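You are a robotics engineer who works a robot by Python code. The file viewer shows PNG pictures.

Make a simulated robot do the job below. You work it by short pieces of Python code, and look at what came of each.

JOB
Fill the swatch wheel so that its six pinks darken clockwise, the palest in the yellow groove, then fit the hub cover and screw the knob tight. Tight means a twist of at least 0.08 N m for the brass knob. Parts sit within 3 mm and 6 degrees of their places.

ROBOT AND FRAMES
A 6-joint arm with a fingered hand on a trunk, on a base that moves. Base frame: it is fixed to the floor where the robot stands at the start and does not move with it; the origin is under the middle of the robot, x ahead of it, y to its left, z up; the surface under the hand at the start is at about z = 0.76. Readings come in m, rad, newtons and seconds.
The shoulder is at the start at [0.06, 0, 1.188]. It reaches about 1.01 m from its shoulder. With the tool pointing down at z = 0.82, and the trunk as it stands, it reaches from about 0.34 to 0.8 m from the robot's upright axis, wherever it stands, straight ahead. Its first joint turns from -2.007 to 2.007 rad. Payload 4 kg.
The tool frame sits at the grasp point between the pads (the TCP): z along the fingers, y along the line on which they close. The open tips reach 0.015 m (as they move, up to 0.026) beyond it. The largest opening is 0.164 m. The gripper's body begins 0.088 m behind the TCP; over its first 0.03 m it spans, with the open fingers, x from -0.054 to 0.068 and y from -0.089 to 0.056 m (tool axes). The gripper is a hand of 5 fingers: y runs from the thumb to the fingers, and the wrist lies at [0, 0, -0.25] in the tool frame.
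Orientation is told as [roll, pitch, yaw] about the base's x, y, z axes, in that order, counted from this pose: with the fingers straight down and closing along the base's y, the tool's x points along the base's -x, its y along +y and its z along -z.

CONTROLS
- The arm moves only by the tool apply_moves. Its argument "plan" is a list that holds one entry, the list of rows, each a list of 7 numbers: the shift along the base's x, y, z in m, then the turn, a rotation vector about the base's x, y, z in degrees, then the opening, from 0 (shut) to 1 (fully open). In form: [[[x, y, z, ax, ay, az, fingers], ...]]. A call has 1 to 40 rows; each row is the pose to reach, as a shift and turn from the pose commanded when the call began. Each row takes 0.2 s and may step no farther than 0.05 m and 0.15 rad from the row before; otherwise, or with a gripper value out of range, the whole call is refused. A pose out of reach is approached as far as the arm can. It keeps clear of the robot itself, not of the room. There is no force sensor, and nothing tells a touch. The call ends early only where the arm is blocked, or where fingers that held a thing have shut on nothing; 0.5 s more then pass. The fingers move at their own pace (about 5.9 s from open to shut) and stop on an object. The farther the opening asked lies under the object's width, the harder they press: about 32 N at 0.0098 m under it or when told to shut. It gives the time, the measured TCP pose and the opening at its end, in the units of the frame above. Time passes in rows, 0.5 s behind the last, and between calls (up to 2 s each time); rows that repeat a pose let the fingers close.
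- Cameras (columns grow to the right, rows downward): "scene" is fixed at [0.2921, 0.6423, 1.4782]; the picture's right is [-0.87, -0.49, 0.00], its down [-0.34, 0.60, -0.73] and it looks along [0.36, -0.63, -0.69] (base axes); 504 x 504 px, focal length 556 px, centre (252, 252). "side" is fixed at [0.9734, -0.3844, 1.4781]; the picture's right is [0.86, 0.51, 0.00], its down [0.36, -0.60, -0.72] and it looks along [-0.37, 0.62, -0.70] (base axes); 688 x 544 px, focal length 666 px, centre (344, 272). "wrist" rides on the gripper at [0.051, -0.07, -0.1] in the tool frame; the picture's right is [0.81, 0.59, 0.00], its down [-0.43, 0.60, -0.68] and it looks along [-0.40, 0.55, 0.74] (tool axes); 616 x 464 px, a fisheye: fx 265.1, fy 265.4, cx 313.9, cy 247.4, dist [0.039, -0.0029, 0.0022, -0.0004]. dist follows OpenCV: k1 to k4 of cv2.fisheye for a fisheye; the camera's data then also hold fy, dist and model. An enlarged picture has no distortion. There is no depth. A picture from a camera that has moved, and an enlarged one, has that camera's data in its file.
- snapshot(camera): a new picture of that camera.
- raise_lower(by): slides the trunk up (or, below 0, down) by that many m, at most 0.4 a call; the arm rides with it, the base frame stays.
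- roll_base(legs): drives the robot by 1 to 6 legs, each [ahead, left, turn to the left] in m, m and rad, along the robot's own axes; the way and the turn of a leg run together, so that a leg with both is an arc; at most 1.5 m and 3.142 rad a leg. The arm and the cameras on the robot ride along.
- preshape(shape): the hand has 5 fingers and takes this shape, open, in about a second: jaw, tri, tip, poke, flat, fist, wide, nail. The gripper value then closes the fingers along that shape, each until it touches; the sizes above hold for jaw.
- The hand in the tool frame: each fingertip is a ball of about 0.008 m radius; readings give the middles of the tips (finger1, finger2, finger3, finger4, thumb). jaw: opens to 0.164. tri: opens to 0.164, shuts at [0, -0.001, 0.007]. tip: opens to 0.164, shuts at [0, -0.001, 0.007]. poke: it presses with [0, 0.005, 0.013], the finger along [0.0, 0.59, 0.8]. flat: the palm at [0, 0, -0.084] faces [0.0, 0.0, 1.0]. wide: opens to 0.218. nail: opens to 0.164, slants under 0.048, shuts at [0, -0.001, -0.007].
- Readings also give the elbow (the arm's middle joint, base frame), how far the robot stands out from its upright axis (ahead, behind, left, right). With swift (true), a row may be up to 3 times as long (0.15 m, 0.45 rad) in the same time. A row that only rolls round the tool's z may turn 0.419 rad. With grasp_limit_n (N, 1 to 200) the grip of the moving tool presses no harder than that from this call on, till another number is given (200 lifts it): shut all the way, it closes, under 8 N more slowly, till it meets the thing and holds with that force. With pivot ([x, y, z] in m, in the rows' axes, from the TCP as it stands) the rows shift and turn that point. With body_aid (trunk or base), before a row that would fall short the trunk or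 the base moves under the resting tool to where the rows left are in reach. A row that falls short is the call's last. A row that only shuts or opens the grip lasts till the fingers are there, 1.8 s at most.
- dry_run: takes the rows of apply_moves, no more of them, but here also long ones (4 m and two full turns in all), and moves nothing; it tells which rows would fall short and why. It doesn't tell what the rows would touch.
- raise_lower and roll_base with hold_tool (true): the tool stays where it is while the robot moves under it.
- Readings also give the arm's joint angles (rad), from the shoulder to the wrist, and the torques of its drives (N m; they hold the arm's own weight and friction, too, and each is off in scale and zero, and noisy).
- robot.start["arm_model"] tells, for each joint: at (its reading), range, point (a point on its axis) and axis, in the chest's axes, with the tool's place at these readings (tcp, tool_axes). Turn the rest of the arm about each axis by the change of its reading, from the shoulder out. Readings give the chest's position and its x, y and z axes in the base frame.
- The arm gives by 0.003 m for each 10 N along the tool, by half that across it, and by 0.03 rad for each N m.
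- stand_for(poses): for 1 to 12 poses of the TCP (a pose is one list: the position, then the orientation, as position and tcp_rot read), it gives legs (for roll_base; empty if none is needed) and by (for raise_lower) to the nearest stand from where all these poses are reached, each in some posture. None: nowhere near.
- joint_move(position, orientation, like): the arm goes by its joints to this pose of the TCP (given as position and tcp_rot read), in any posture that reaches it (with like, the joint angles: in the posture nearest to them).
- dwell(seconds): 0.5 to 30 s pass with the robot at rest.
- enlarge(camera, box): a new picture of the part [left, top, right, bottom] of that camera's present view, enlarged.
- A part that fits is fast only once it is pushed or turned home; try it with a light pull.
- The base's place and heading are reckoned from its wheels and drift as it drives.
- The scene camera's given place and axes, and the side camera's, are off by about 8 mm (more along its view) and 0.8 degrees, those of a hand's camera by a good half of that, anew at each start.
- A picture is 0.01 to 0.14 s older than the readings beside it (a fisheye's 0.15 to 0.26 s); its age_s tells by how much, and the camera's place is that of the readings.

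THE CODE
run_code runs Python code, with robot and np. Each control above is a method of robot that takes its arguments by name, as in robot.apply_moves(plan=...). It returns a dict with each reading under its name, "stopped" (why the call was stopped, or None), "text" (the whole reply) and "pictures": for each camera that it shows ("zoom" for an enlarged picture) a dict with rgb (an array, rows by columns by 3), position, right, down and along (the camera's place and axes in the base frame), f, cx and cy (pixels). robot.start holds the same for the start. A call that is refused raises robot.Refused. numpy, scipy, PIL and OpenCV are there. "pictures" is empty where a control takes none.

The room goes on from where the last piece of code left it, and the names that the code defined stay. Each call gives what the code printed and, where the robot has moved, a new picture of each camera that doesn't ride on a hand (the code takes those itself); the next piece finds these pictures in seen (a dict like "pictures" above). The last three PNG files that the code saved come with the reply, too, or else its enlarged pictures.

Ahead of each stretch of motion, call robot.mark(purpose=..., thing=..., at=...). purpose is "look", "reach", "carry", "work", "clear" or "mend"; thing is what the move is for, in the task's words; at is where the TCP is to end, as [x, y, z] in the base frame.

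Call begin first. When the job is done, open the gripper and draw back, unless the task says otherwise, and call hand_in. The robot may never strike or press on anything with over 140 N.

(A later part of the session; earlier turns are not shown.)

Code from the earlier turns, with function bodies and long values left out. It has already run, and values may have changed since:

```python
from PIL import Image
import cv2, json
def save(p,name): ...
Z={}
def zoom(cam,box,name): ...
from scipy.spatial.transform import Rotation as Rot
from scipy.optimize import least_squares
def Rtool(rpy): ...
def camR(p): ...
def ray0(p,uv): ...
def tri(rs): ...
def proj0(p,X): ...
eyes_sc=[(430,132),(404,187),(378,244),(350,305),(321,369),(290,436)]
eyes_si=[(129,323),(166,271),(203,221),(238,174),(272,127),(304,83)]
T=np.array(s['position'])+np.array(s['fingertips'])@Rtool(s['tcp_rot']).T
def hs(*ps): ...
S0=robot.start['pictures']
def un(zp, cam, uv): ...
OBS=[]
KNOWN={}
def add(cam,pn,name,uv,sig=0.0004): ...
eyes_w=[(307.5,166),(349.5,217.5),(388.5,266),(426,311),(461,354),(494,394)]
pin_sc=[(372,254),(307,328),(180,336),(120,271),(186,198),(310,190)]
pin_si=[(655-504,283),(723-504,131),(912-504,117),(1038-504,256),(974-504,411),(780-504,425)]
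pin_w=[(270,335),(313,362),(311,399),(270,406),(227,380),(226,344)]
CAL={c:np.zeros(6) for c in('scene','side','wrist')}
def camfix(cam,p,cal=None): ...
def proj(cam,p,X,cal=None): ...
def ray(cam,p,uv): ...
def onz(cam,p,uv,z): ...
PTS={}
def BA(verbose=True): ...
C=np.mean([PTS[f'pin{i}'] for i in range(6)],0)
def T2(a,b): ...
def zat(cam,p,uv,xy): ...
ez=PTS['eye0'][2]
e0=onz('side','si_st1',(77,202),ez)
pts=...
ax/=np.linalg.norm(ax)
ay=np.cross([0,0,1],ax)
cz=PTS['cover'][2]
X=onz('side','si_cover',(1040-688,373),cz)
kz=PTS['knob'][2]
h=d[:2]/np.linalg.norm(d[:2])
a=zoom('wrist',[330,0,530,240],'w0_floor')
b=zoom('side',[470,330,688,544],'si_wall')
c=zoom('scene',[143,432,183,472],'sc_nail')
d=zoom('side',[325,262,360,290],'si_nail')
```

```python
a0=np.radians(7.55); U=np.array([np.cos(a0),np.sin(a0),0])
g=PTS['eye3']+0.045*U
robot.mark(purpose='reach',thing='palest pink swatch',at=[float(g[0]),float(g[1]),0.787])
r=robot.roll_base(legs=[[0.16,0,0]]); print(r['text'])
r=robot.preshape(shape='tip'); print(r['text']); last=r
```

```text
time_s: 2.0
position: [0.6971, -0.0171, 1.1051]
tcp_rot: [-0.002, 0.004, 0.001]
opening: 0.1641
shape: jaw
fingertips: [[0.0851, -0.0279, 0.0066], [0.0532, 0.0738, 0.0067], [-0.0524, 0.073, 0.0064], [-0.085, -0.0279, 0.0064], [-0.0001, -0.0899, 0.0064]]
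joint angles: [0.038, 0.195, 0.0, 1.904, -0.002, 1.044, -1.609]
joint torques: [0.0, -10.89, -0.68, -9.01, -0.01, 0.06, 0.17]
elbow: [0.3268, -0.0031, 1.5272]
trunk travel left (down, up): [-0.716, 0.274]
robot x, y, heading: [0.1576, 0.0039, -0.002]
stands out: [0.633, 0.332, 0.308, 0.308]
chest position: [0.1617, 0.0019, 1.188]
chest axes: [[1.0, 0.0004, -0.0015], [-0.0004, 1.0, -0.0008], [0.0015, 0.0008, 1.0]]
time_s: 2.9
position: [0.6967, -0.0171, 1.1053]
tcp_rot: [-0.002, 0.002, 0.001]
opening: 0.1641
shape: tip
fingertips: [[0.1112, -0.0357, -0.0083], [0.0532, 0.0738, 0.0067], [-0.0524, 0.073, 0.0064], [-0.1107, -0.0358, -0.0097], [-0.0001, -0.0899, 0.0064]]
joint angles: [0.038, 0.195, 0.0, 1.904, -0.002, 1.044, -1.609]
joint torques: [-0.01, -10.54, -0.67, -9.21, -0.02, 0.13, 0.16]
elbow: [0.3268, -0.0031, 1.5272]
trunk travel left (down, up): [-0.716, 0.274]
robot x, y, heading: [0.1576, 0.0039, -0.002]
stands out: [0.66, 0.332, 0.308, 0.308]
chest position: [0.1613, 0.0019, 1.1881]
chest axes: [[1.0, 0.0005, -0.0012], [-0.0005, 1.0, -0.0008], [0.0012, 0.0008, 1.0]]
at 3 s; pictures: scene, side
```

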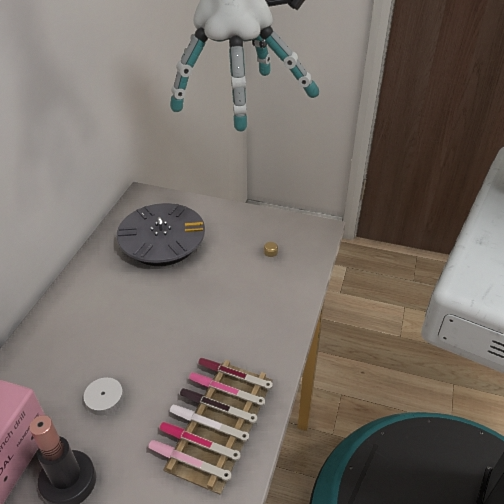

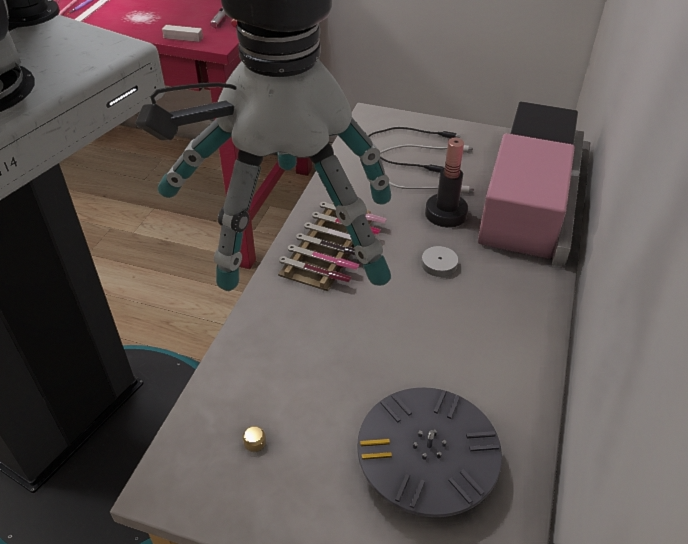

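```python
from scipy.ndimage import map_coordinates, gaussian_filter
from scipy.optimize import minimize
W={}
def wsnap():
    W['p']=robot.snapshot(camera='wrist')['pictures']['wrist']; return W['p']
def fish(p,X):
    o,Rc=camfix('wrist',p); c=Rc@(np.array(X)-o); r=np.hypot(c[0],c[1]); th=np.arctan2(r,c[2]); k=p['dist']
    td=th*(1+k[0]*th**2+k[1]*th**4+k[2]*th**6+k[3]*th**8)
    return np.array([p['cx']+p['f']*td*c[0]/r,p['cy']+p['fy']*td*c[1]/r]),np.linalg.norm(c)
def zoomq(cam,box,name):
    p=robot.enlarge(camera=cam,box=box)['pictures']['zoom']; Z[name]=p; return p
def zoomat(cam,X,h,name):
    if cam=='wrist': uv,d=fish(W['p'],X); f=265; Wd,H=616,464
    else:
        b=S0[cam]; uv=proj(cam,b,X); d=np.dot(np.array(X)-b['position'],b['along']); f=b['f']; H,Wd=b['rgb'].shape[:2]
    hp=max(12,h*f/d)
    box=[int(max(0,uv[0]-hp)),int(max(0,uv[1]-hp)),int(min(Wd,uv[0]+hp+1)),int(min(H,uv[1]+hp+1))]
    return zoomq(cam,box,name)
def rect(cam,p,X,h,n=300,ex=(1,0,0),ey=(0,1,0),hy=None):
    if isinstance(p,str): p=Z[p]
    hy=hy or h; m=int(n*hy/h)
    gx,gy=np.meshgrid(np.linspace(-h,h,n),np.linspace(hy,-hy,m))
    P=np.array(X)+gx[...,None]*np.array(ex)+gy[...,None]*np.array(ey)
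    uv=proj(cam,p,P).astype(np.float32)-0.5
    return cv2.remap(np.ascontiguousarray(p['rgb']).astype(np.uint8),uv[...,0],uv[...,1],cv2.INTER_LINEAR)
def fitcirc(cam,p,X,r0,search=0.004,sign=1,dr=0.00025,fixr=False):
    # circle in the horizontal plane through X; sign=1: dark inside
    if isinstance(p,str): p=Z[p]
    g=gaussian_filter(p['rgb'].astype(float).mean(2),0.7); th=np.linspace(0,2*np.pi,64,endpoint=False); D=np.stack([np.cos(th),np.sin(th),0*th],1)
    def sc(q):
        c=np.array(X)+[q[0],q[1],0]; r=r0 if fixr else q[2]
        a=proj(cam,p,c+D*(r+dr))-.5;b=proj(cam,p,c+D*(r-dr))-.5
        d=(map_coordinates(g,a.T[::-1],order=1,mode='nearest')-map_coordinates(g,b.T[::-1],order=1,mode='nearest'))
        d=np.abs(d) if sign==0 else d*sign
        return -np.mean(np.sign(d)*np.sqrt(np.abs(d)))
    gs=np.arange(-search,search+1e-9,dr*1.2)
    best=min(((sc((x,y,r0)),x,y) for x in gs for y in gs))
    q0=np.array([best[1],best[2],r0])
    s=minimize(sc,q0,method='Nelder-Mead',options=dict(initial_simplex=np.vstack([q0,q0+np.eye(3)*dr*.7]),xatol=1e-6,fatol=1e-4))
    c=np.array(X)+[s.x[0],s.x[1],0]
    return c,(r0 if fixr else s.x[2]),-s.fun,proj(cam,p,c)
def drawc(cam,p,c,r,h=0.008,n=160):
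    im=rect(cam,p,c,h,n).copy(); cv2.circle(im,(int((n-1)/2*16),int((n-1)/2*16)),int(r/h*(n-1)/2*16),(0,255,0),1,cv2.LINE_AA,4); return im
def show(rows,name='a.png'):
    rs=[hs(*r) for r in rows]; Wd=max(r.shape[1] for r in rs)
    Image.fromarray(np.vstack([np.pad(r,((0,0),(0,Wd-r.shape[1]),(0,0))) for r in rs])).save(name)
RAD={'eye':(.00275,1),'pin':(.0015,0),'pos':(.0019,0),'cov':(.0033,1)}
def measure(cam,tag,names,search=.005):
    out={};ims=[]
    for n in names:
        pn=f'{tag}_{n}'; zoomat(cam,PTS[n],.02,pn); r0,sg=RAD[n[:3]]
        c,r,sc,uv=fitcirc(cam,pn,PTS[n],r0,search,sg); out[n]=(cam,pn,n,uv); ims.append(drawc(cam,pn,c,r))
        print(tag,n,((c-PTS[n])*1000).round(2)[:2],round(r*1000,2),round(sc,1))
    return out,ims
p=wsnap(); 
EY=[f'eye{i}' for i in range(6)]; PI=[f'pin{i}' for i in range(6)]
m1,i1=measure('wrist','w1',EY+['cover']); m2,i2=measure('scene','sc1',EY+['cover']); m3,i3=measure('side','si1',EY+['cover'])
a=zoomat('wrist',C+[0,0,.005],.04,'w1_pins'); b=zoomat('wrist',PTS['knob'],.04,'w1_knob')
save(p,'w.png');show([i1,i2,i3]);show([[a,b]],'b.png')
```

```text
w1 eye0 [2.83 1.81] 2.88 8.7
w1 eye1 [2.98 1.61] 2.87 8.1
w1 eye2 [2.99 1.61] 2.87 7.8
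w1 eye3 [3.15 1.66] 2.86 7.7
w1 eye4 [3.33 1.51] 2.86 7.7
w1 eye5 [3.44 1.73] 2.84 7.5
w1 cover [3.85 1.93] 3.24 7.6
sc1 eye0 [-0.15  0.03] 2.9 9.9
sc1 eye1 [-0.13 -0.09] 2.89 10.0
sc1 eye2 [-0.25 -0.  ] 2.9 10.0
sc1 eye3 [-0.18 -0.  ] 2.89 10.1
sc1 eye4 [-0.13 -0.07] 2.89 9.9
sc1 eye5 [-0.11  0.21] 2.89 9.9
sc1 cover [-0.36  0.16] 3.29 10.3
si1 eye0 [0.05 0.37] 2.88 8.7
si1 eye1 [0.13 0.1 ] 2.88 8.7
si1 eye2 [0.11 0.03] 2.88 8.6
si1 eye3 [0.16 0.02] 2.87 8.8
si1 eye4 [ 0.27 -0.17] 2.87 8.5
si1 eye5 [0.31 0.04] 2.86 8.7
si1 cover [ 0.09 -0.22] 3.29 9.1
at 3 s; pictures: w.png, a.png, b.png
```

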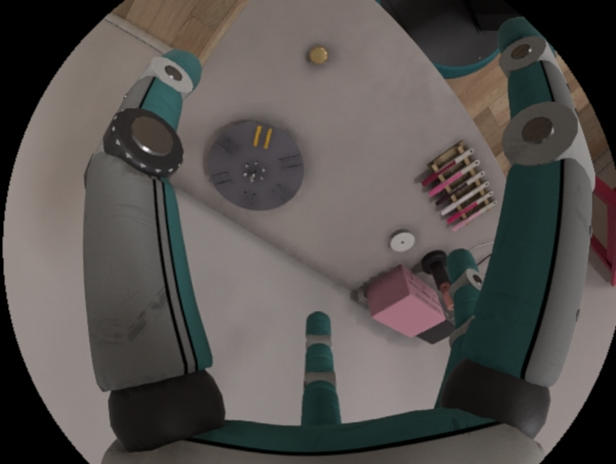

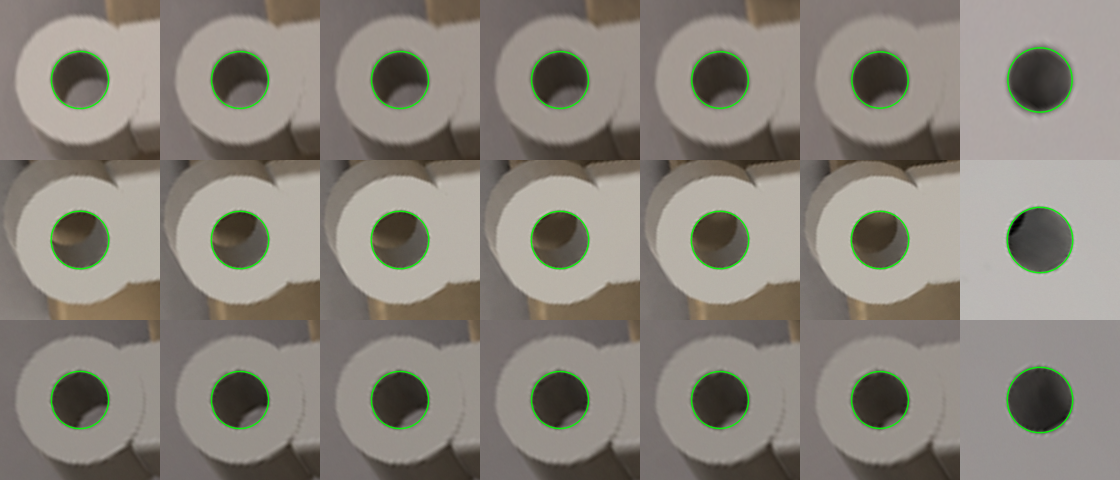

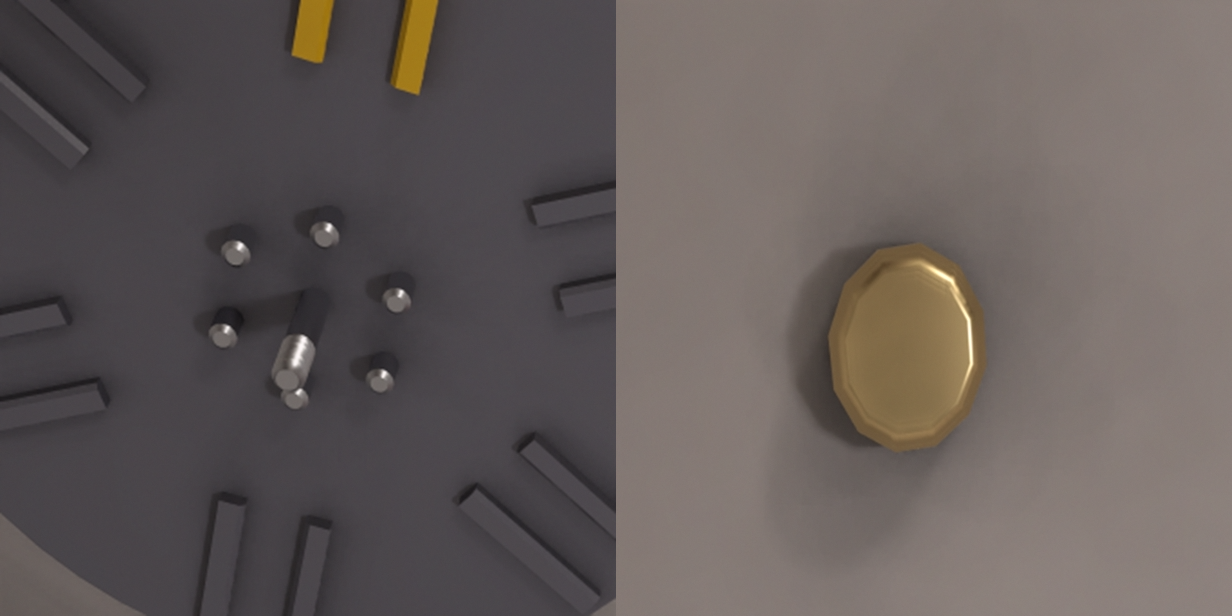

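```python
OBS[:]=[o for o in OBS if not(o[0]!='wrist' and (o[2].startswith('eye') or o[2]=='cover'))]
for m in(m1,m2,m3):
    for v in m.values(): add(*v,.00012)
for i,uv in enumerate([(324,237),(396.5,303),(379.5,383),(294.5,400),(223.5,338),(235.5,255)]): add('wrist','w1_pins',f'pin{i}',uv,.0002)
add('wrist','w1_pins','post',(287.5,380),.0002); add('wrist','w1_knob','knob',(907-616,349),.0004)
def BA(verbose=True):
    names=sorted({o[2] for o in OBS if o[2] not in KNOWN}); views=sorted({o[1].split('_')[0] for o in OBS if o[0]=='wrist'})
    for n in names:
        if n not in PTS: PTS[n]=tri([ray(o[0],o[1],o[3]) for o in OBS if o[2]==n])[0]
    N=18+3*len(names); cams=('scene','side','wrist')
    RC=np.array([camR(Z[o[1]]) for o in OBS]); PO=np.array([Z[o[1]]['position'] for o in OBS])
    UV=np.array([(o[3]-[Z[o[1]]['cx'],Z[o[1]]['cy']])/Z[o[1]]['f'] for o in OBS]); SG=np.array([o[4] for o in OBS])
    ci=np.array([cams.index(o[0]) for o in OBS]); vi=np.array([views.index(o[1].split('_')[0]) if o[0]=='wrist' else len(views) for o in OBS])
    kn=list(KNOWN); pi_=np.array([(names+kn).index(o[2]) for o in OBS]); KP=np.array([KNOWN[k] for k in kn])
    def f(x):
        cal=x[:18].reshape(3,6); P=np.vstack([x[18:N].reshape(-1,3),KP]); V=np.vstack([x[N:].reshape(-1,6),np.zeros(6)])
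        d=cal[ci]+V[vi]
        c=Rot.from_rotvec(d[:,3:]).apply(np.einsum('nij,nj->ni',RC,P[pi_]-PO)-d[:,:3])
        r=[((c[:,:2]/c[:,2:]-UV)*c[:,2:]/SG[:,None]).ravel(),(cal/(np.array([[1],[1],[.55]])*np.array([.005,.005,.009,.009,.009,.009]))).ravel(),(V[:-1]/[.0005,.0005,.0005,.002,.002,.002]).ravel()]
        for g in('eye','pin'):
            zs=np.array([P[names.index(f'{g}{i}')][2] for i in range(6)]); r.append((zs-zs.mean())/.0001)
        return np.concatenate(r)
    x0=np.concatenate([CAL[c] for c in cams]+[PTS[n] for n in names]+[np.zeros(6*len(views))])
    sol=least_squares(f,x0,x_scale=1e-3); x=sol.x
    for i,c in enumerate(cams): CAL[c]=x[6*i:6*i+6]
    for i,n in enumerate(names): PTS[n]=x[18+3*i:21+3*i]
    sd=np.sqrt(np.diag(np.linalg.inv(sol.jac.T@sol.jac)))
    if verbose:
        print('cost',2*sol.cost,len(sol.fun)-len(x0))
        for i,c in enumerate(CAL): print(c,CAL[c],sd[6*i:6*i+6])
        for i,n in enumerate(names): print(n,PTS[n],sd[18+3*i:21+3*i])
        for i,v in enumerate(views): print(v,x[N+6*i:N+6*i+6])
        for i,o in enumerate(OBS):
            if np.abs(sol.fun[2*i:2*i+2]).max()>2.5: print('  out',o[:3],sol.fun[2*i:2*i+2])
BA()
CMD={'p':np.array(last['position']),'yaw':0.0,'tilt':0.0,'g':1.0}
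def Rw(yaw,tilt=0.): return Rot.from_euler('ZY',[yaw,tilt],degrees=True)
def mkrows(poses):
    R00=Rw(CMD['yaw'],CMD['tilt'])
    return [[*map(float,np.array(p)-CMD['p']),*map(float,np.degrees((Rw(y,t)*R00.inv()).as_rotvec())),float(g)] for p,y,t,g in poses]
def run(poses,quiet=False,**kw):
    global last
    for i in range(0,len(poses),40):
        ch=poses[i:i+40]
        r=robot.apply_moves(plan=[mkrows(ch)],**kw); last=r
        p,y,t,g=ch[-1]; CMD.update(p=np.array(p,float),yaw=y,tilt=t,g=g)
        if r['stopped']: print('STOPPED',r['text']); return r
    if not quiet: print('t',r['time_s'],'pos',r['position'],'err mm',((np.array(r['position'])-CMD['p'])*1000).round(1),'rot',np.degrees(r['tcp_rot']).round(2),'open',r['opening'])
    return r
def line(p=None,yaw=None,tilt=None,g=None,n=5,ease=True,start=None):
    s=start or (CMD['p'],CMD['yaw'],CMD['tilt'],CMD['g'])
    e=(s[0] if p is None else np.array(p,float),s[1] if yaw is None else yaw,s[2] if tilt is None else tilt,s[3] if g is None else g)
    out=[]
    for i in range(1,n+1):
        u=i/n; u=u*u*(3-2*u) if ease else u
        out.append(tuple(a+(b-a)*u for a,b in zip(s,e)))
    return out
def curve(ctrl,yaw=None,tilt=None,g=None,nmin=6,start=None,turn=(0,1),grip=(0,1)):
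    # Bezier path from the start through control points, as few rows as the step limits allow
    from math import comb
    s=start or (CMD['p'],CMD['yaw'],CMD['tilt'],CMD['g']); P=np.array([s[0]]+list(ctrl),float); k=len(P)-1
    yaw=s[1] if yaw is None else yaw; tilt=s[2] if tilt is None else tilt; g=s[3] if g is None else g
    def trap(u,a=.15):
        u=np.clip(u,0,1); v=1/(1-a)
        return v*u*u/(2*a) if u<a else (1-v*(1-u)**2/(2*a) if u>1-a else v*(u-a/2))
    for n in range(nmin,120):
        out=[]
        for i in range(1,n+1):
            u=trap(i/n,.2); w=trap((i/n-turn[0])/(turn[1]-turn[0])); q=np.clip((i/n-grip[0])/(grip[1]-grip[0]),0,1)
            out.append((sum(comb(k,j)*u**j*(1-u)**(k-j)*P[j] for j in range(k+1)),s[1]+(yaw-s[1])*w,s[2]+(tilt-s[2])*w,s[3]+(g-s[3])*q))
        al=[s]+out
        if max(np.linalg.norm(a[0]-b[0]) for a,b in zip(al,al[1:]))<.045 and max(np.hypot(a[1]-b[1],a[2]-b[2]) for a,b in zip(al,al[1:]))<8.4: return out
g=PTS['eye3']+0.045*U
tgt=np.array([g[0],g[1],0.825])
ps=curve([[.60,.2,1.0],tgt+[0,0,.08],tgt],yaw=7.55,g=.016/.164,nmin=24,grip=(0,.5))
print(robot.dry_run(plan=[mkrows(ps)])['text'])
r=run(ps); print(r['text'])
save(wsnap(),'w.png')
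```

```text
cost 32.58503309285897 99
scene [ 0.007  -0.011   0.0015 -0.0103  0.0078  0.006 ] [0.0024 0.0018 0.0036 0.0023 0.0029 0.0031]
side [-0.0048  0.     -0.0055 -0.0002 -0.0016  0.0039] [0.002  0.0014 0.0031 0.0016 0.0027 0.003 ]
wrist [-0.0008  0.0025  0.0079  0.0063  0.     -0.0019] [0.0012 0.001  0.0009 0.0025 0.0026 0.0028]
cover [0.7123 0.3425 0.7756] [0.0018 0.002  0.0017]
eye0 [0.5074 0.2099 0.7808] [0.0014 0.0014 0.0015]
eye1 [0.5035 0.2395 0.7807] [0.0014 0.0015 0.0015]
eye2 [0.4996 0.2692 0.7807] [0.0015 0.0016 0.0015]
eye3 [0.4957 0.2988 0.7807] [0.0015 0.0017 0.0015]
eye4 [0.4918 0.3284 0.7807] [0.0016 0.0018 0.0015]
eye5 [0.4879 0.3581 0.7807] [0.0016 0.0019 0.0016]
knob [ 0.6524 -0.0642  0.779 ] [0.0014 0.001  0.0017]
pin0 [0.8317 0.0099 0.8056] [0.0017 0.0013 0.0018]
pin1 [0.8301 0.0267 0.8056] [0.0017 0.0013 0.0018]
pin2 [0.8438 0.0366 0.8056] [0.0018 0.0014 0.0018]
pin3 [0.8592 0.0297 0.8055] [0.0018 0.0014 0.0018]
pin4 [0.8609 0.0129 0.8055] [0.0018 0.0014 0.0018]
pin5 [0.8472 0.003  0.8055] [0.0018 0.0014 0.0018]
post [0.8455 0.0199 0.8276] [0.0017 0.0014 0.0017]
w0 [-0.0001  0.0004 -0.      0.002   0.0018 -0.0002]
w1 [ 0.0001 -0.0003  0.0001 -0.001  -0.0018 -0.0001]
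every row is in reach
fingertips at the last pose, as now bent (base frame): [[0.434, 0.253, 0.835], [0.477, 0.369, 0.819], [0.582, 0.383, 0.819], [0.654, 0.283, 0.835], [0.551, 0.215, 0.819]]
t 8.8 pos [0.5392, 0.3036, 0.8257] err mm [-1.1 -1.1  0.7] rot [-0.06  0.34  7.39] open 0.0174
time_s: 8.8
position: [0.5392, 0.3036, 0.8257]
tcp_rot: [-0.001, 0.006, 0.129]
opening: 0.0174
shape: tip
fingertips: [[0.1118, -0.036, -0.0096], [0.0084, 0.0129, 0.0064], [-0.01, 0.0127, 0.0057], [-0.1124, -0.0353, -0.0107], [0.0005, -0.0159, 0.006]]
joint angles: [-0.757, 0.681, 0.0, 2.082, 0.003, 0.38, -0.946]
joint torques: [0.35, -13.15, -0.76, -4.87, 0.07, 0.1, 0.14]
elbow: [0.4041, 0.1742, 1.4367]
joints allow a turn about the tool's z of: [3.84, -2.094]
trunk travel left (down, up): [-0.716, 0.274]
robot x, y, heading: [0.1576, 0.0039, -0.002]
stands out: [0.507, 0.332, 0.364, 0.308]
chest position: [0.1616, 0.0031, 1.1879]
chest axes: [[1.0, 0.0005, -0.001], [-0.0005, 1.0, -0.0021], [0.001, 0.0021, 1.0]]
at 9 s; pictures: scene, side, w.png
```

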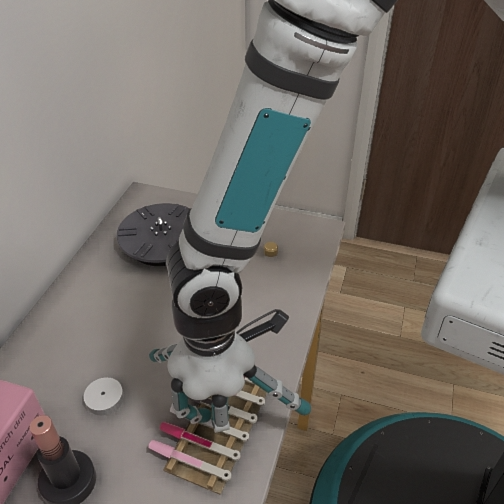

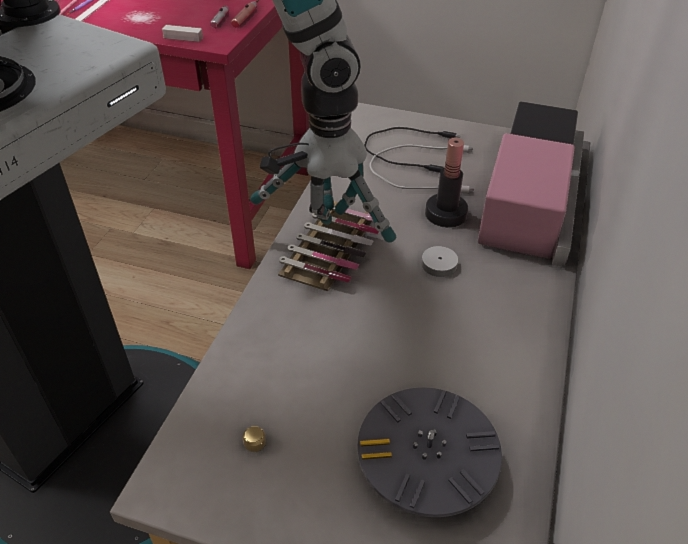

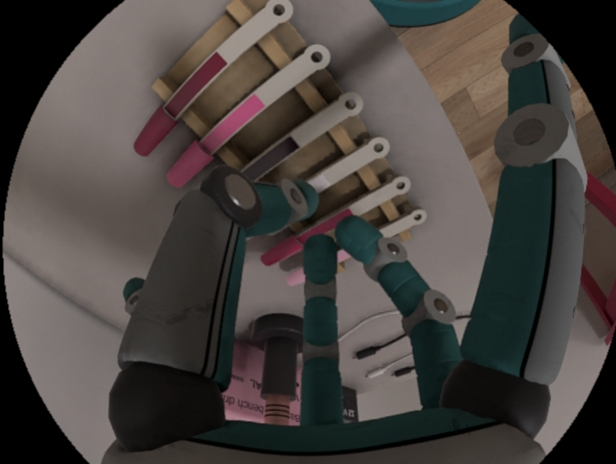

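```python
m1,i1=measure('wrist','w2',EY[1:])
for v in m1.values(): add(*v,.0001)
BA()
def tips(r=None):
    r=r or last; return np.array(r['position'])+np.array(r['fingertips'])@Rtool(r['tcp_rot']).T
def balls(cam,p,Xs,rad=.008):
    im=np.ascontiguousarray(p['rgb']).astype(np.uint8).copy(); o,Rc=camfix(cam,p)
    for X in Xs:
        d=(X-o)/np.linalg.norm(X-o); e1=np.cross(d,[0.1,0.2,1]);e1/=np.linalg.norm(e1);e2=np.cross(d,e1); th=np.linspace(0,2*np.pi,60)
        uv=proj(cam,p,X+rad*(np.outer(np.cos(th),e1)+np.outer(np.sin(th),e2))); cv2.polylines(im,[(uv*16).astype(np.int32)],True,(255,255,0),1,cv2.LINE_AA,4)
    return im
def tipview(tag,h=.04,name='a.png'):
    Tt=tips()[[1,2,4]]; c=Tt.mean(0)
    show([[balls(cam,zoomat(cam,c+[0,0,.005],h,f'{tag}_{cam}'),Tt) for cam in('wrist','scene','side')]],name)
tipview('tv2'); print(tips())
```

```text
w2 eye1 [0.95 0.03] 2.83 9.3
w2 eye2 [ 0.96 -0.06] 2.85 7.4
w2 eye3 [ 1.02 -0.25] 2.9 8.7
w2 eye4 [ 1.08 -0.29] 2.87 8.7
w2 eye5 [ 1.14 -0.45] 2.88 8.7
cost 33.77013806662336 109
scene [ 0.0068 -0.0106  0.0014 -0.0111  0.0079  0.0042] [0.0022 0.0015 0.0017 0.0021 0.0028 0.0022]
side [-0.0057 -0.0003 -0.0062  0.0004 -0.0031  0.0038] [0.0014 0.0013 0.0015 0.0014 0.0017 0.003 ]
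wrist [-0.0007  0.0026  0.0076  0.0067  0.0012 -0.002 ] [0.0011 0.0009 0.0007 0.0023 0.0019 0.0027]
cover [0.7133 0.3423 0.7758] [0.0012 0.0013 0.0011]
eye0 [0.5081 0.21   0.7806] [0.0011 0.0009 0.0009]
eye1 [0.5043 0.2396 0.7806] [0.0011 0.001  0.0009]
eye2 [0.5004 0.2693 0.7806] [0.0011 0.001  0.0009]
eye3 [0.4965 0.2989 0.7806] [0.0011 0.001  0.0009]
eye4 [0.4927 0.3285 0.7806] [0.0012 0.001  0.0009]
eye5 [0.4889 0.3582 0.7806] [0.0012 0.0011 0.001 ]
knob [ 0.6529 -0.0644  0.779 ] [0.0012 0.001  0.0011]
pin0 [0.8324 0.0094 0.8059] [0.0011 0.0012 0.0013]
pin1 [0.8307 0.0263 0.8059] [0.0011 0.0012 0.0013]
pin2 [0.8445 0.0361 0.8059] [0.0011 0.0013 0.0013]
pin3 [0.8599 0.0292 0.8059] [0.0011 0.0013 0.0013]
pin4 [0.8615 0.0124 0.8059] [0.0011 0.0013 0.0013]
pin5 [0.8478 0.0025 0.8059] [0.0011 0.0012 0.0013]
post [0.8462 0.0194 0.828 ] [0.0011 0.0012 0.0013]
w0 [-0.0001  0.0003  0.0001  0.002   0.0022 -0.0003]
w1 [-0.     -0.0003  0.     -0.0009 -0.0013 -0.0002]
w2 [ 0.0001  0.0001 -0.0001  0.0001 -0.0007  0.0002]
[[0.433  0.2535 0.836 ]
 [0.5292 0.3153 0.8193]
 [0.5474 0.3175 0.8199]
 [0.6553 0.2831 0.8358]
 [0.5407 0.2878 0.8197]]
at 9 s; pictures: a.png
```

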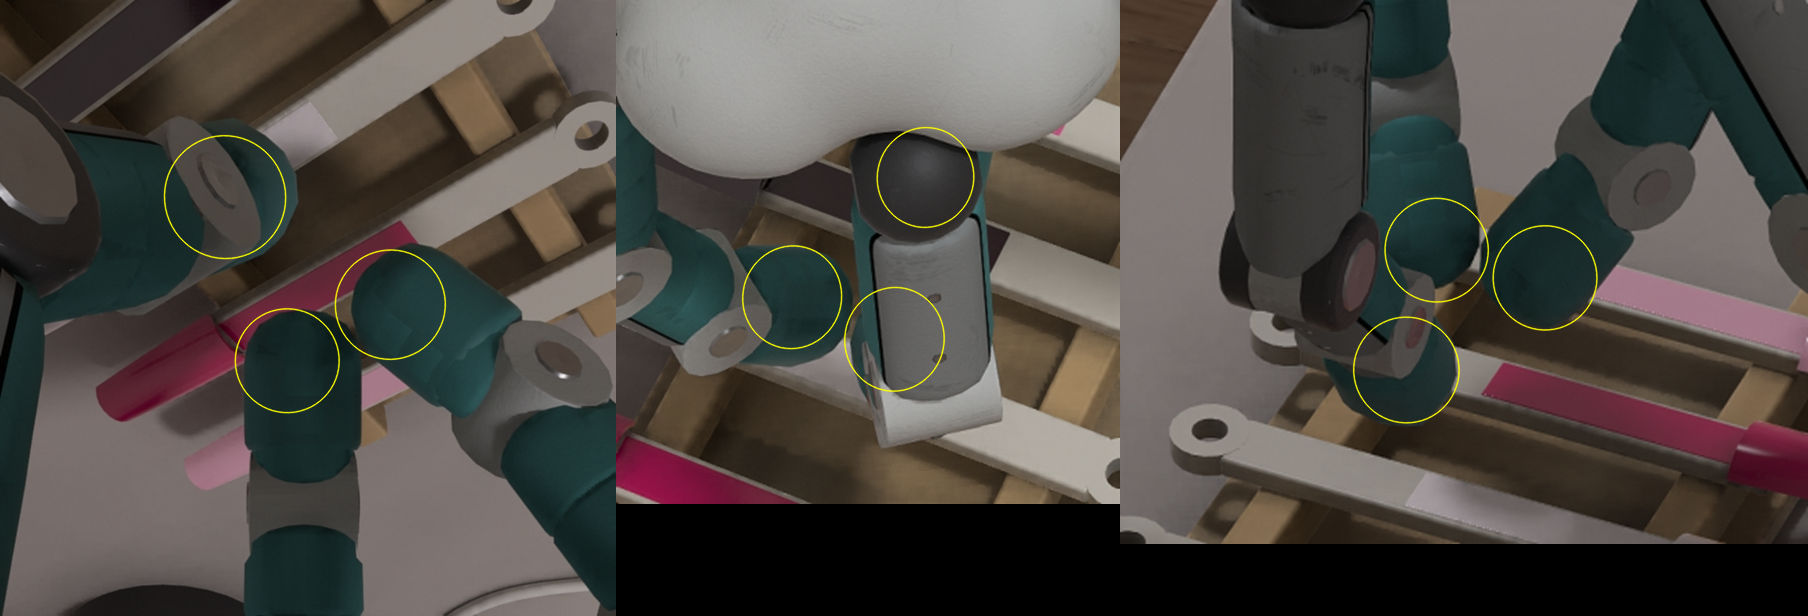

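```python
Tt=tips()
for k in range(5): KNOWN[f'T2_{k}']=Tt[k]
Z['w2_tips']=Z['tv2_wrist']
for k,uv in{1:(404,298),2:(302,362),4:(235,184)}.items(): add('wrist','w2_tips',f'T2_{k}',uv,.001)
for k,uv in{1:(305,237),2:(418,272),4:(276,367)}.items(): add('side','tv2_side',f'T2_{k}',uv,.0012)
add('scene','tv2_scene','T2_2',(183,303),.0012)
BA()
# wall: baseboard of the left wall and the room's corner
a=zoom('side',[290,90,400,190],'si_bb'); b=zoom('side',[530,0,688,200],'si_corner'); c=zoom('scene',[60,60,280,260],'sc_corner')
def enh(p): 
    x=p['rgb'].astype(float); lo,hi=np.percentile(x,[2,98]); return np.clip((x-lo)/(hi-lo)*255,0,255).astype(np.uint8)
show([[enh(a),enh(b),enh(c)]],'b.png'); tipview('tv2'); d=zoom('wrist',[0,180,130,330],'w2_wall')
```

```text
cost 41.19367445823384 123
scene [ 0.0064 -0.0102  0.0024 -0.0126  0.0083  0.0013] [0.0022 0.0015 0.0011 0.0018 0.0028 0.0014]
side [-0.0065 -0.0004 -0.0072  0.0013 -0.0051  0.0033] [0.0013 0.0013 0.0013 0.0013 0.0013 0.0029]
wrist [-0.0021  0.003   0.0076  0.0069  0.0027 -0.0025] [0.0007 0.0007 0.0006 0.0022 0.0018 0.0026]
cover [0.7153 0.3413 0.7762] [0.0005 0.0007 0.0008]
eye0 [0.5098 0.2095 0.7807] [0.0005 0.0005 0.0006]
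eye1 [0.506  0.2392 0.7807] [0.0005 0.0005 0.0006]
eye2 [0.5022 0.2688 0.7807] [0.0004 0.0005 0.0006]
eye3 [0.4984 0.2984 0.7807] [0.0004 0.0005 0.0006]
eye4 [0.4946 0.3281 0.7807] [0.0004 0.0005 0.0006]
eye5 [0.4908 0.3577 0.7807] [0.0005 0.0006 0.0006]
knob [ 0.6542 -0.0651  0.7794] [0.0009 0.0006 0.0009]
pin0 [0.8337 0.0083 0.8067] [0.0008 0.0008 0.0009]
pin1 [0.832  0.0252 0.8067] [0.0008 0.0008 0.0009]
pin2 [0.8458 0.035  0.8067] [0.0008 0.0008 0.0009]
pin3 [0.8612 0.0281 0.8067] [0.0008 0.0009 0.0009]
pin4 [0.8628 0.0113 0.8067] [0.0009 0.0009 0.001 ]
pin5 [0.8491 0.0014 0.8067] [0.0009 0.0008 0.0009]
post [0.8474 0.0183 0.8288] [0.0008 0.0008 0.0009]
w0 [-0.0001  0.0004  0.0001  0.002   0.0019 -0.0004]
w1 [ 0.0001 -0.0003 -0.0001 -0.001  -0.0013 -0.0003]
w2 [-0.0001  0.0001  0.0001  0.     -0.0001  0.0003]
at 9 s; pictures: b.png, a.png, w2_wall.png
```

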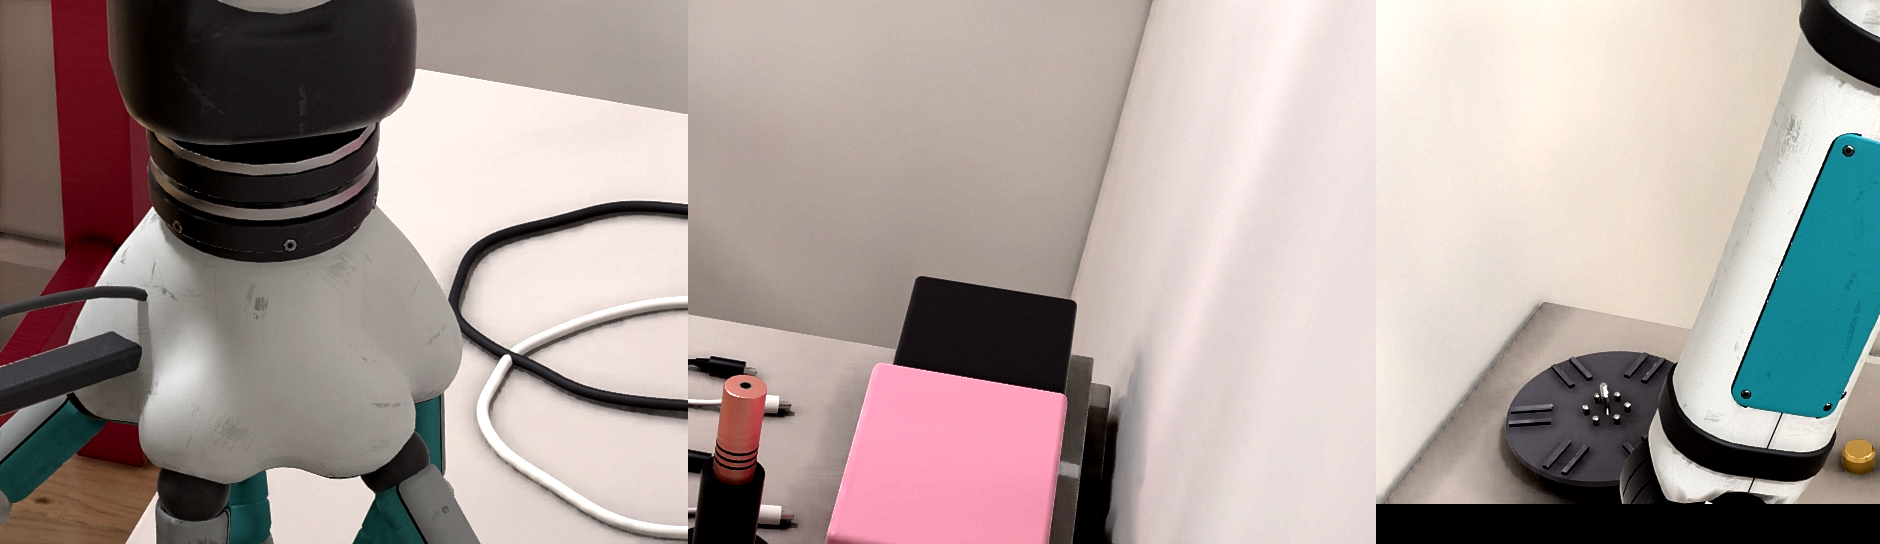

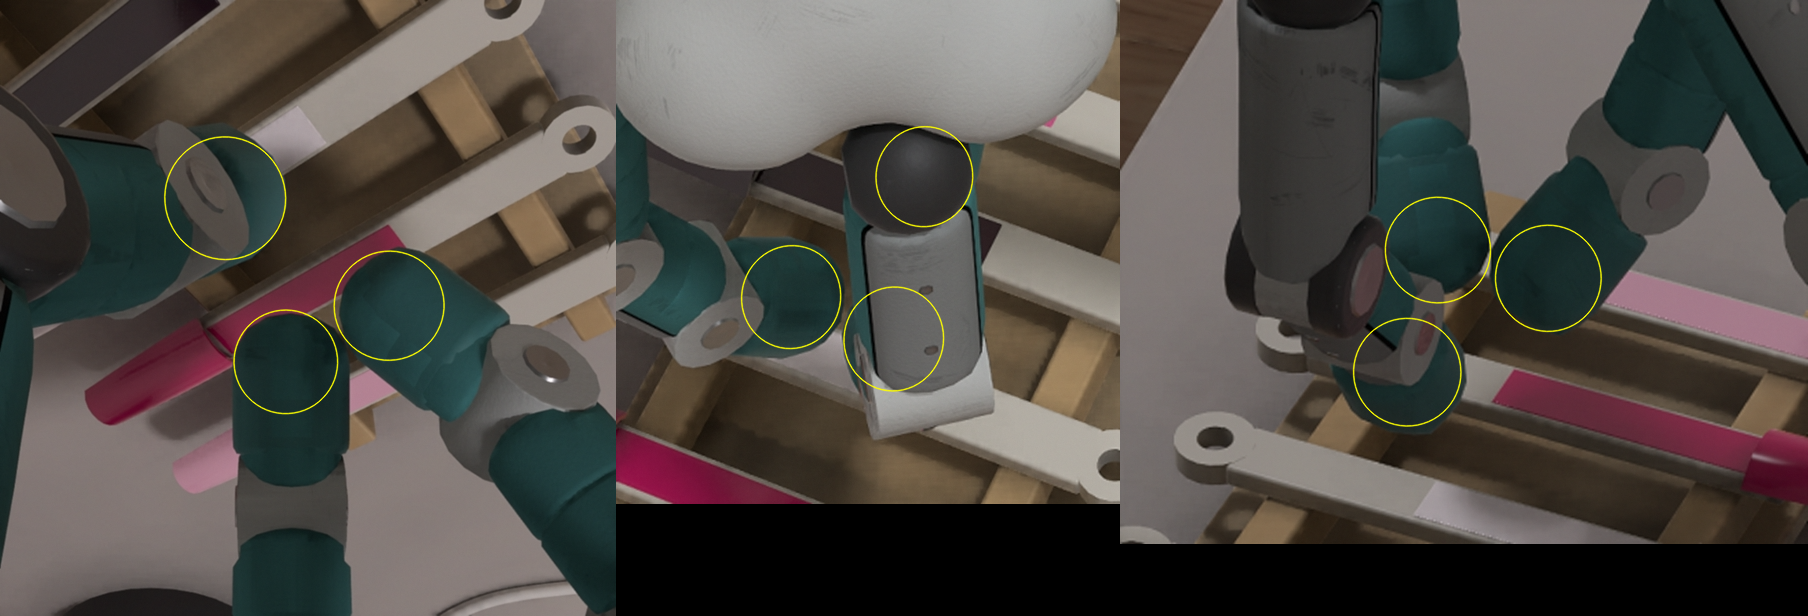

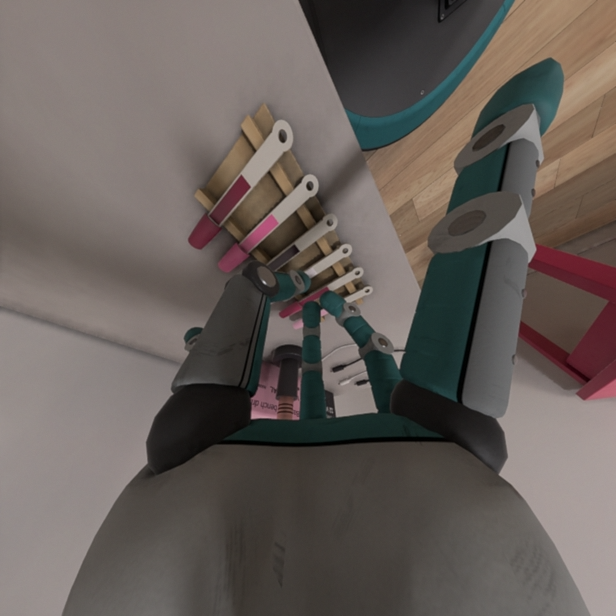

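```python
C=np.mean([PTS[f'pin{i}'] for i in range(6)],0)
e=[onz('side','si_wall',uv,.762) for uv in[(335,540),(390,2)]]; t=e[1]-e[0]; t/=np.linalg.norm(t); NW=np.array([t[1],-t[0],0]); print('table edge',np.degrees(np.arctan2(NW[1],NW[0])),(e[0]-C)@NW)
fl=[onz('side','si_hand',uv,0) for uv in[(270,200),(650,250)]]+[onz('side','si_bb',(30,295),0)]; print([f@t for f in fl])
for uv in[(464,0),(384,295)]:
    o,d=ray('side','si_corner',uv); X=o+d*((fl[0]@t+.015-o@t)/(d@t)); print('wall',X,(X-C)@NW)
d=PTS['eye5']-PTS['eye0']; ang=np.degrees(np.arctan2(d[1],d[0]))-90; print(ang)
def uv_(a): a=np.radians(a); return np.array([np.cos(a),np.sin(a),0]),np.array([-np.sin(a),np.cos(a),0])
U,V=uv_(ang)
want=PTS['eye3']+.047*U+(.0016+.0002)*V; want[2]=PTS['eye3'][2]-.001+.006
ERR=np.array(last['position'])-CMD['p']; print(want,ERR)
robot.mark(purpose='reach',thing='palest pink swatch',at=want.tolist())
tg=want-ERR
r=run(curve([tg+[0,0,.025],tg+[0,0,.012],tg],nmin=7)); print(r['fingertips'],np.array(r['position'])-want)
wsnap(); tipview('tv3')
```

```text
table edge 12.765765977555354 0.15008123627596878
[np.float64(1.4018645891243702), np.float64(1.4527708330543194), np.float64(1.4863524326499937)]
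wall [0.6509 1.6002 0.7324] 0.15787383934948154
wall [0.6533 1.6008 0.3897] 0.16032663070202363
7.308680432725424
[0.5448 0.3062 0.7857] [-0.0011 -0.0011  0.0007]
t 10.5 pos [0.5443, 0.3067, 0.7864] err mm [-1.6 -0.6  1.4] rot [-0.06  0.34  7.39] open 0.0174
[[0.1118, -0.036, -0.0096], [0.0084, 0.0129, 0.0064], [-0.01, 0.0127, 0.0057], [-0.1124, -0.0353, -0.0107], [0.0005, -0.0159, 0.006]] [-0.0005  0.0005  0.0007]
at 11 s; pictures: scene, side, a.png
```

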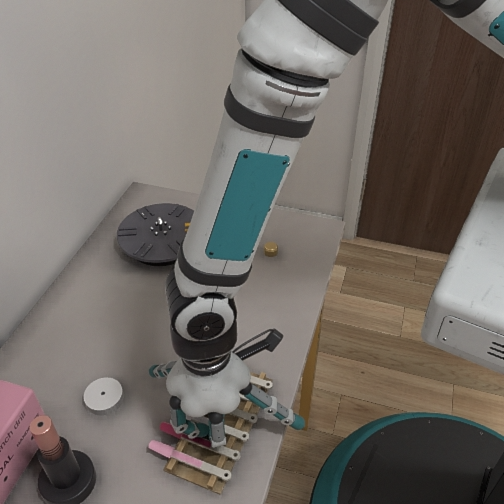

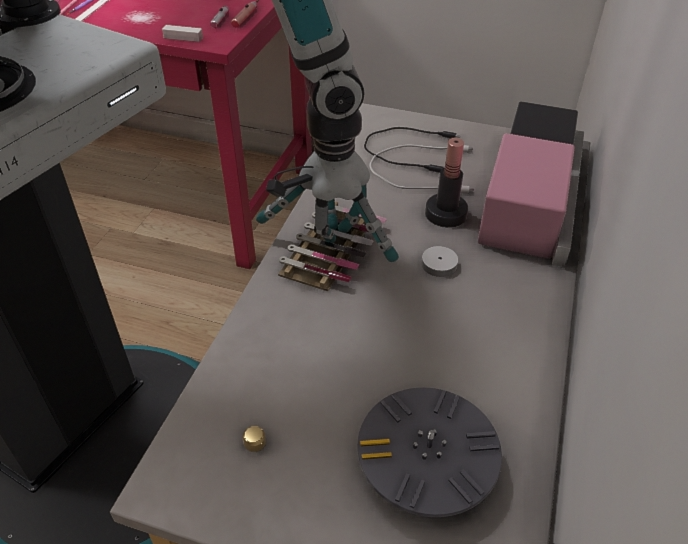

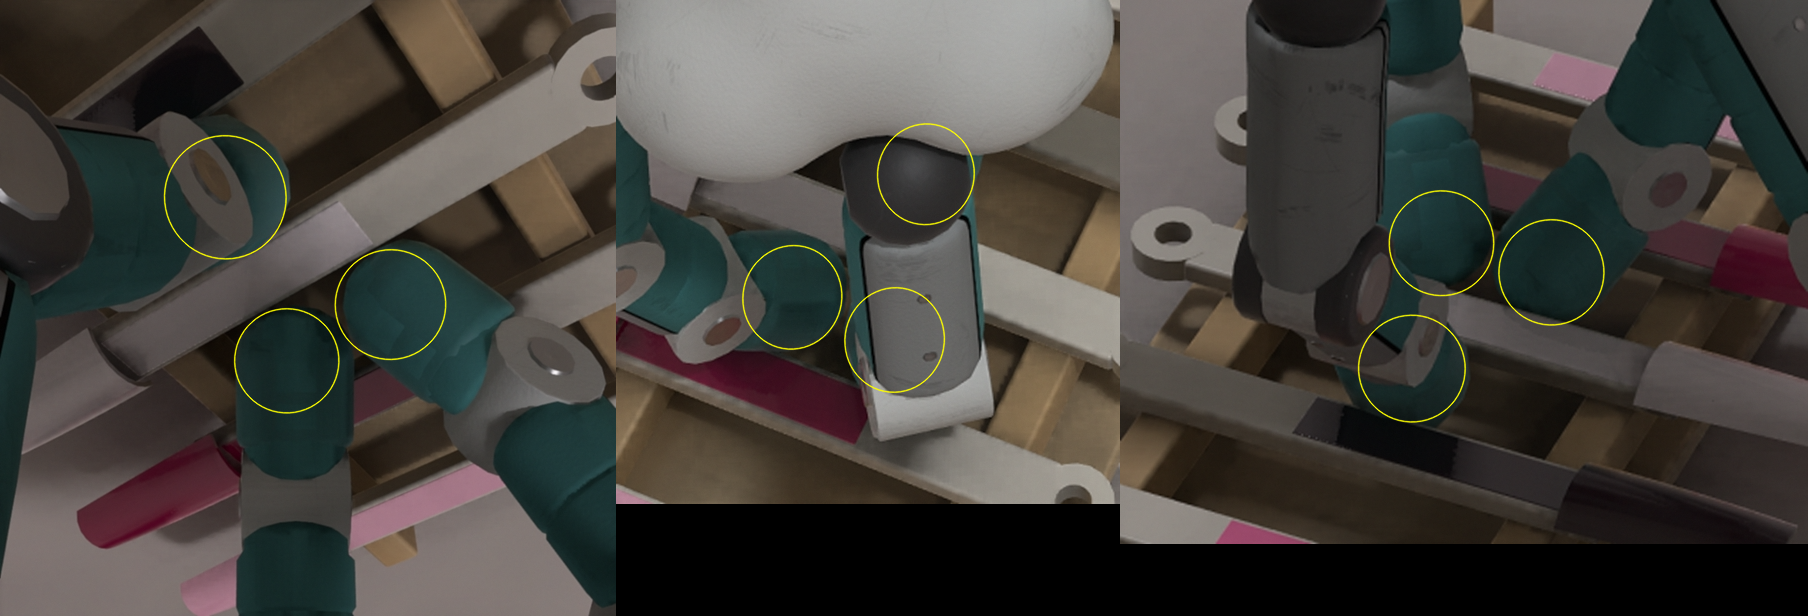

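```python
m1,i1=measure('wrist','w3',EY[2:],.002)
for v in m1.values(): add(*v,.0001)
BA(False); print(PTS['eye3'],CAL['wrist'])
r=run(line(CMD['p']+[0,-.0003,-.0007],n=1)+[(CMD['p']+[0,-.0003,-.0007],CMD['yaw'],0,0)],grasp_limit_n=8); print(r['text'])
wsnap(); tipview('tv4')
```

```text
w3 eye2 [-0.98  0.33] 2.82 5.0
w3 eye3 [-0.85 -0.33] 2.79 8.5
w3 eye4 [-0.76 -1.14] 2.81 8.6
w3 eye5 [-0.62 -1.94] 2.8 9.3
[0.499  0.2989 0.7799] [-0.0032  0.0035  0.0073  0.0071  0.0025 -0.0027]
t 12.0 pos [0.5434, 0.3058, 0.7853] err mm [-2.5 -1.2  1. ] rot [-0.06  0.34  7.39] open 0.0113
time_s: 12.0
position: [0.5434, 0.3058, 0.7853]
tcp_rot: [-0.001, 0.006, 0.129]
opening: 0.0113
shape: tip
fingertips: [[0.1028, -0.0334, -0.0009], [0.0074, 0.0112, 0.0058], [-0.0073, 0.0108, 0.0057], [-0.1016, -0.0322, -0.0018], [0.0003, -0.012, 0.0061]]
joint angles: [-0.754, 0.794, 0.0, 2.025, 0.003, 0.325, -0.951]
joint torques: [0.06, -14.08, -0.84, -4.45, 0.0, 0.16, 0.16]
elbow: [0.4241, 0.1907, 1.4072]
joints allow a turn about the tool's z of: [3.84, -2.094]
trunk travel left (down, up): [-0.716, 0.274]
robot x, y, heading: [0.1576, 0.0039, -0.002]
stands out: [0.501, 0.332, 0.366, 0.308]
chest position: [0.1617, 0.0032, 1.1878]
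chest axes: [[1.0, 0.0005, -0.0011], [-0.0005, 1.0, -0.0022], [0.0011, 0.0022, 1.0]]
at 12 s; pictures: scene, side, a.png
```

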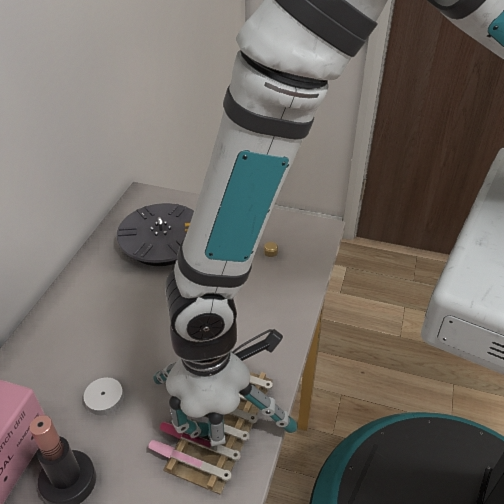

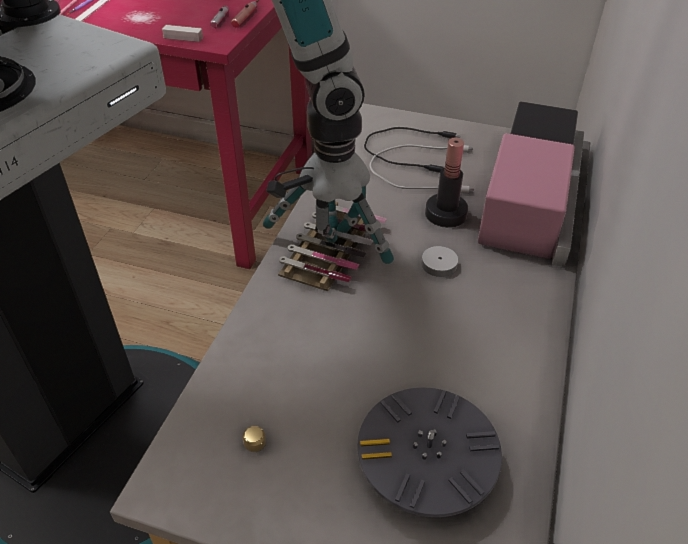

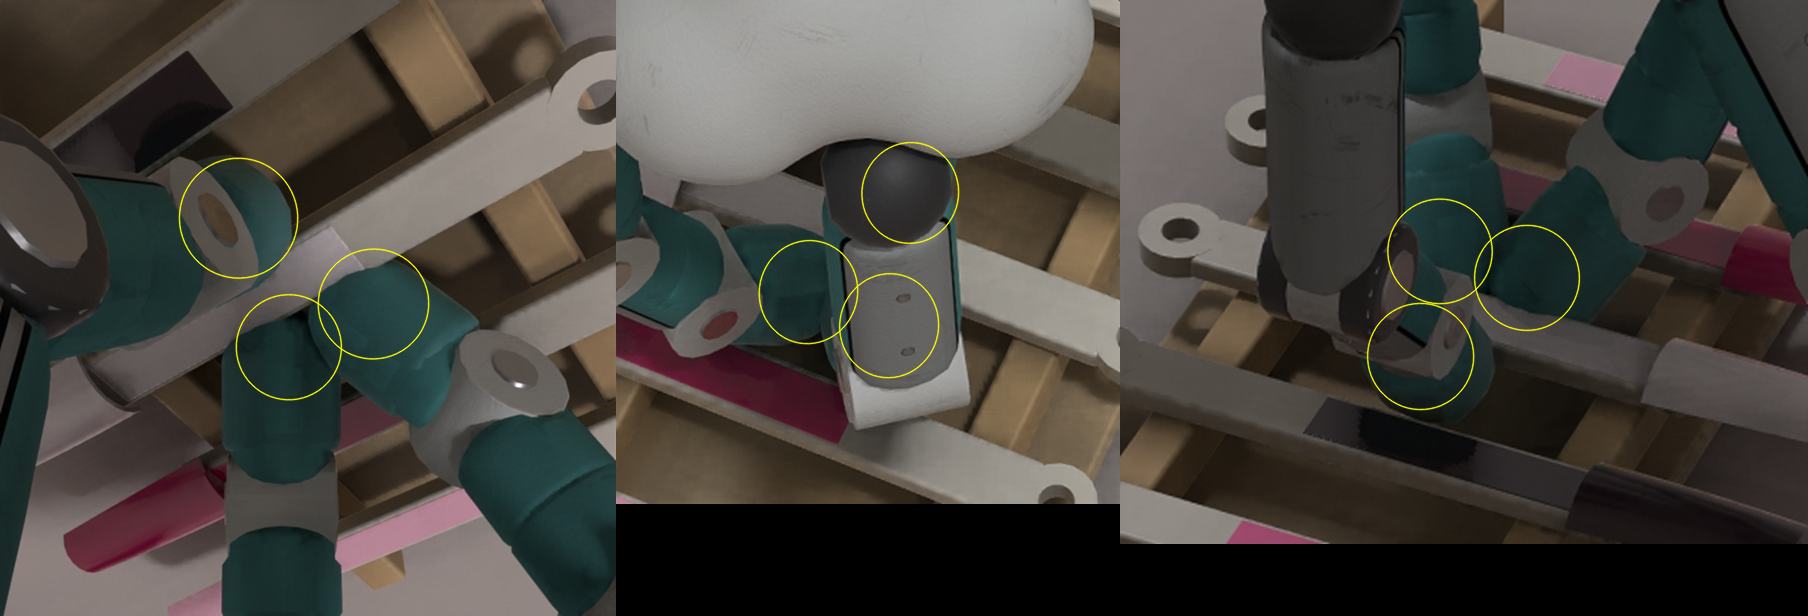

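```python
def camoff():
    Rt=Rtool(last['tcp_rot']); print('cam off',Rt.T@(W['p']['position']-np.array(last['position'])), (camR(W['p'])@Rt).ravel())
camoff(); print(Z['w2_eye3']['position'],Z['w3_eye3']['position'],W['p']['position'])
robot.mark(purpose='carry',thing='palest pink swatch',at=(PTS['pin0']+.046*uv_(-144.4)[0]+[0,0,.01]).tolist())
r=run(line(CMD['p']+[0,0,.05],n=7)); print(r['fingertips'])
save(wsnap(),'w.png'); camoff(); tipview('tv5',.07)
```

```text
cam off [ 0.0498 -0.0698 -0.0996] [ 0.8098  0.5867  0.0018 -0.4307  0.5967 -0.6771 -0.3983  0.5475  0.7359]
[0.4987 0.2275 0.9255] [0.5033 0.2304 0.8853] [0.5036 0.2304 0.8853]
t 13.9 pos [0.5446, 0.3065, 0.835] err mm [-1.3 -0.5  0.7] rot [-0.06  0.34  7.39] open 0.011
[[0.0896, -0.0292, 0.0051], [0.0074, 0.0112, 0.0058], [-0.0073, 0.0108, 0.0057], [-0.0896, -0.0288, 0.0049], [0.0003, -0.012, 0.0061]]
cam off [ 0.0505 -0.0703 -0.1004] [ 0.8104  0.5859  0.0027 -0.4291  0.5966 -0.6782 -0.399   0.5484  0.7349]
at 14 s; pictures: scene, side, w.png, a.png
```

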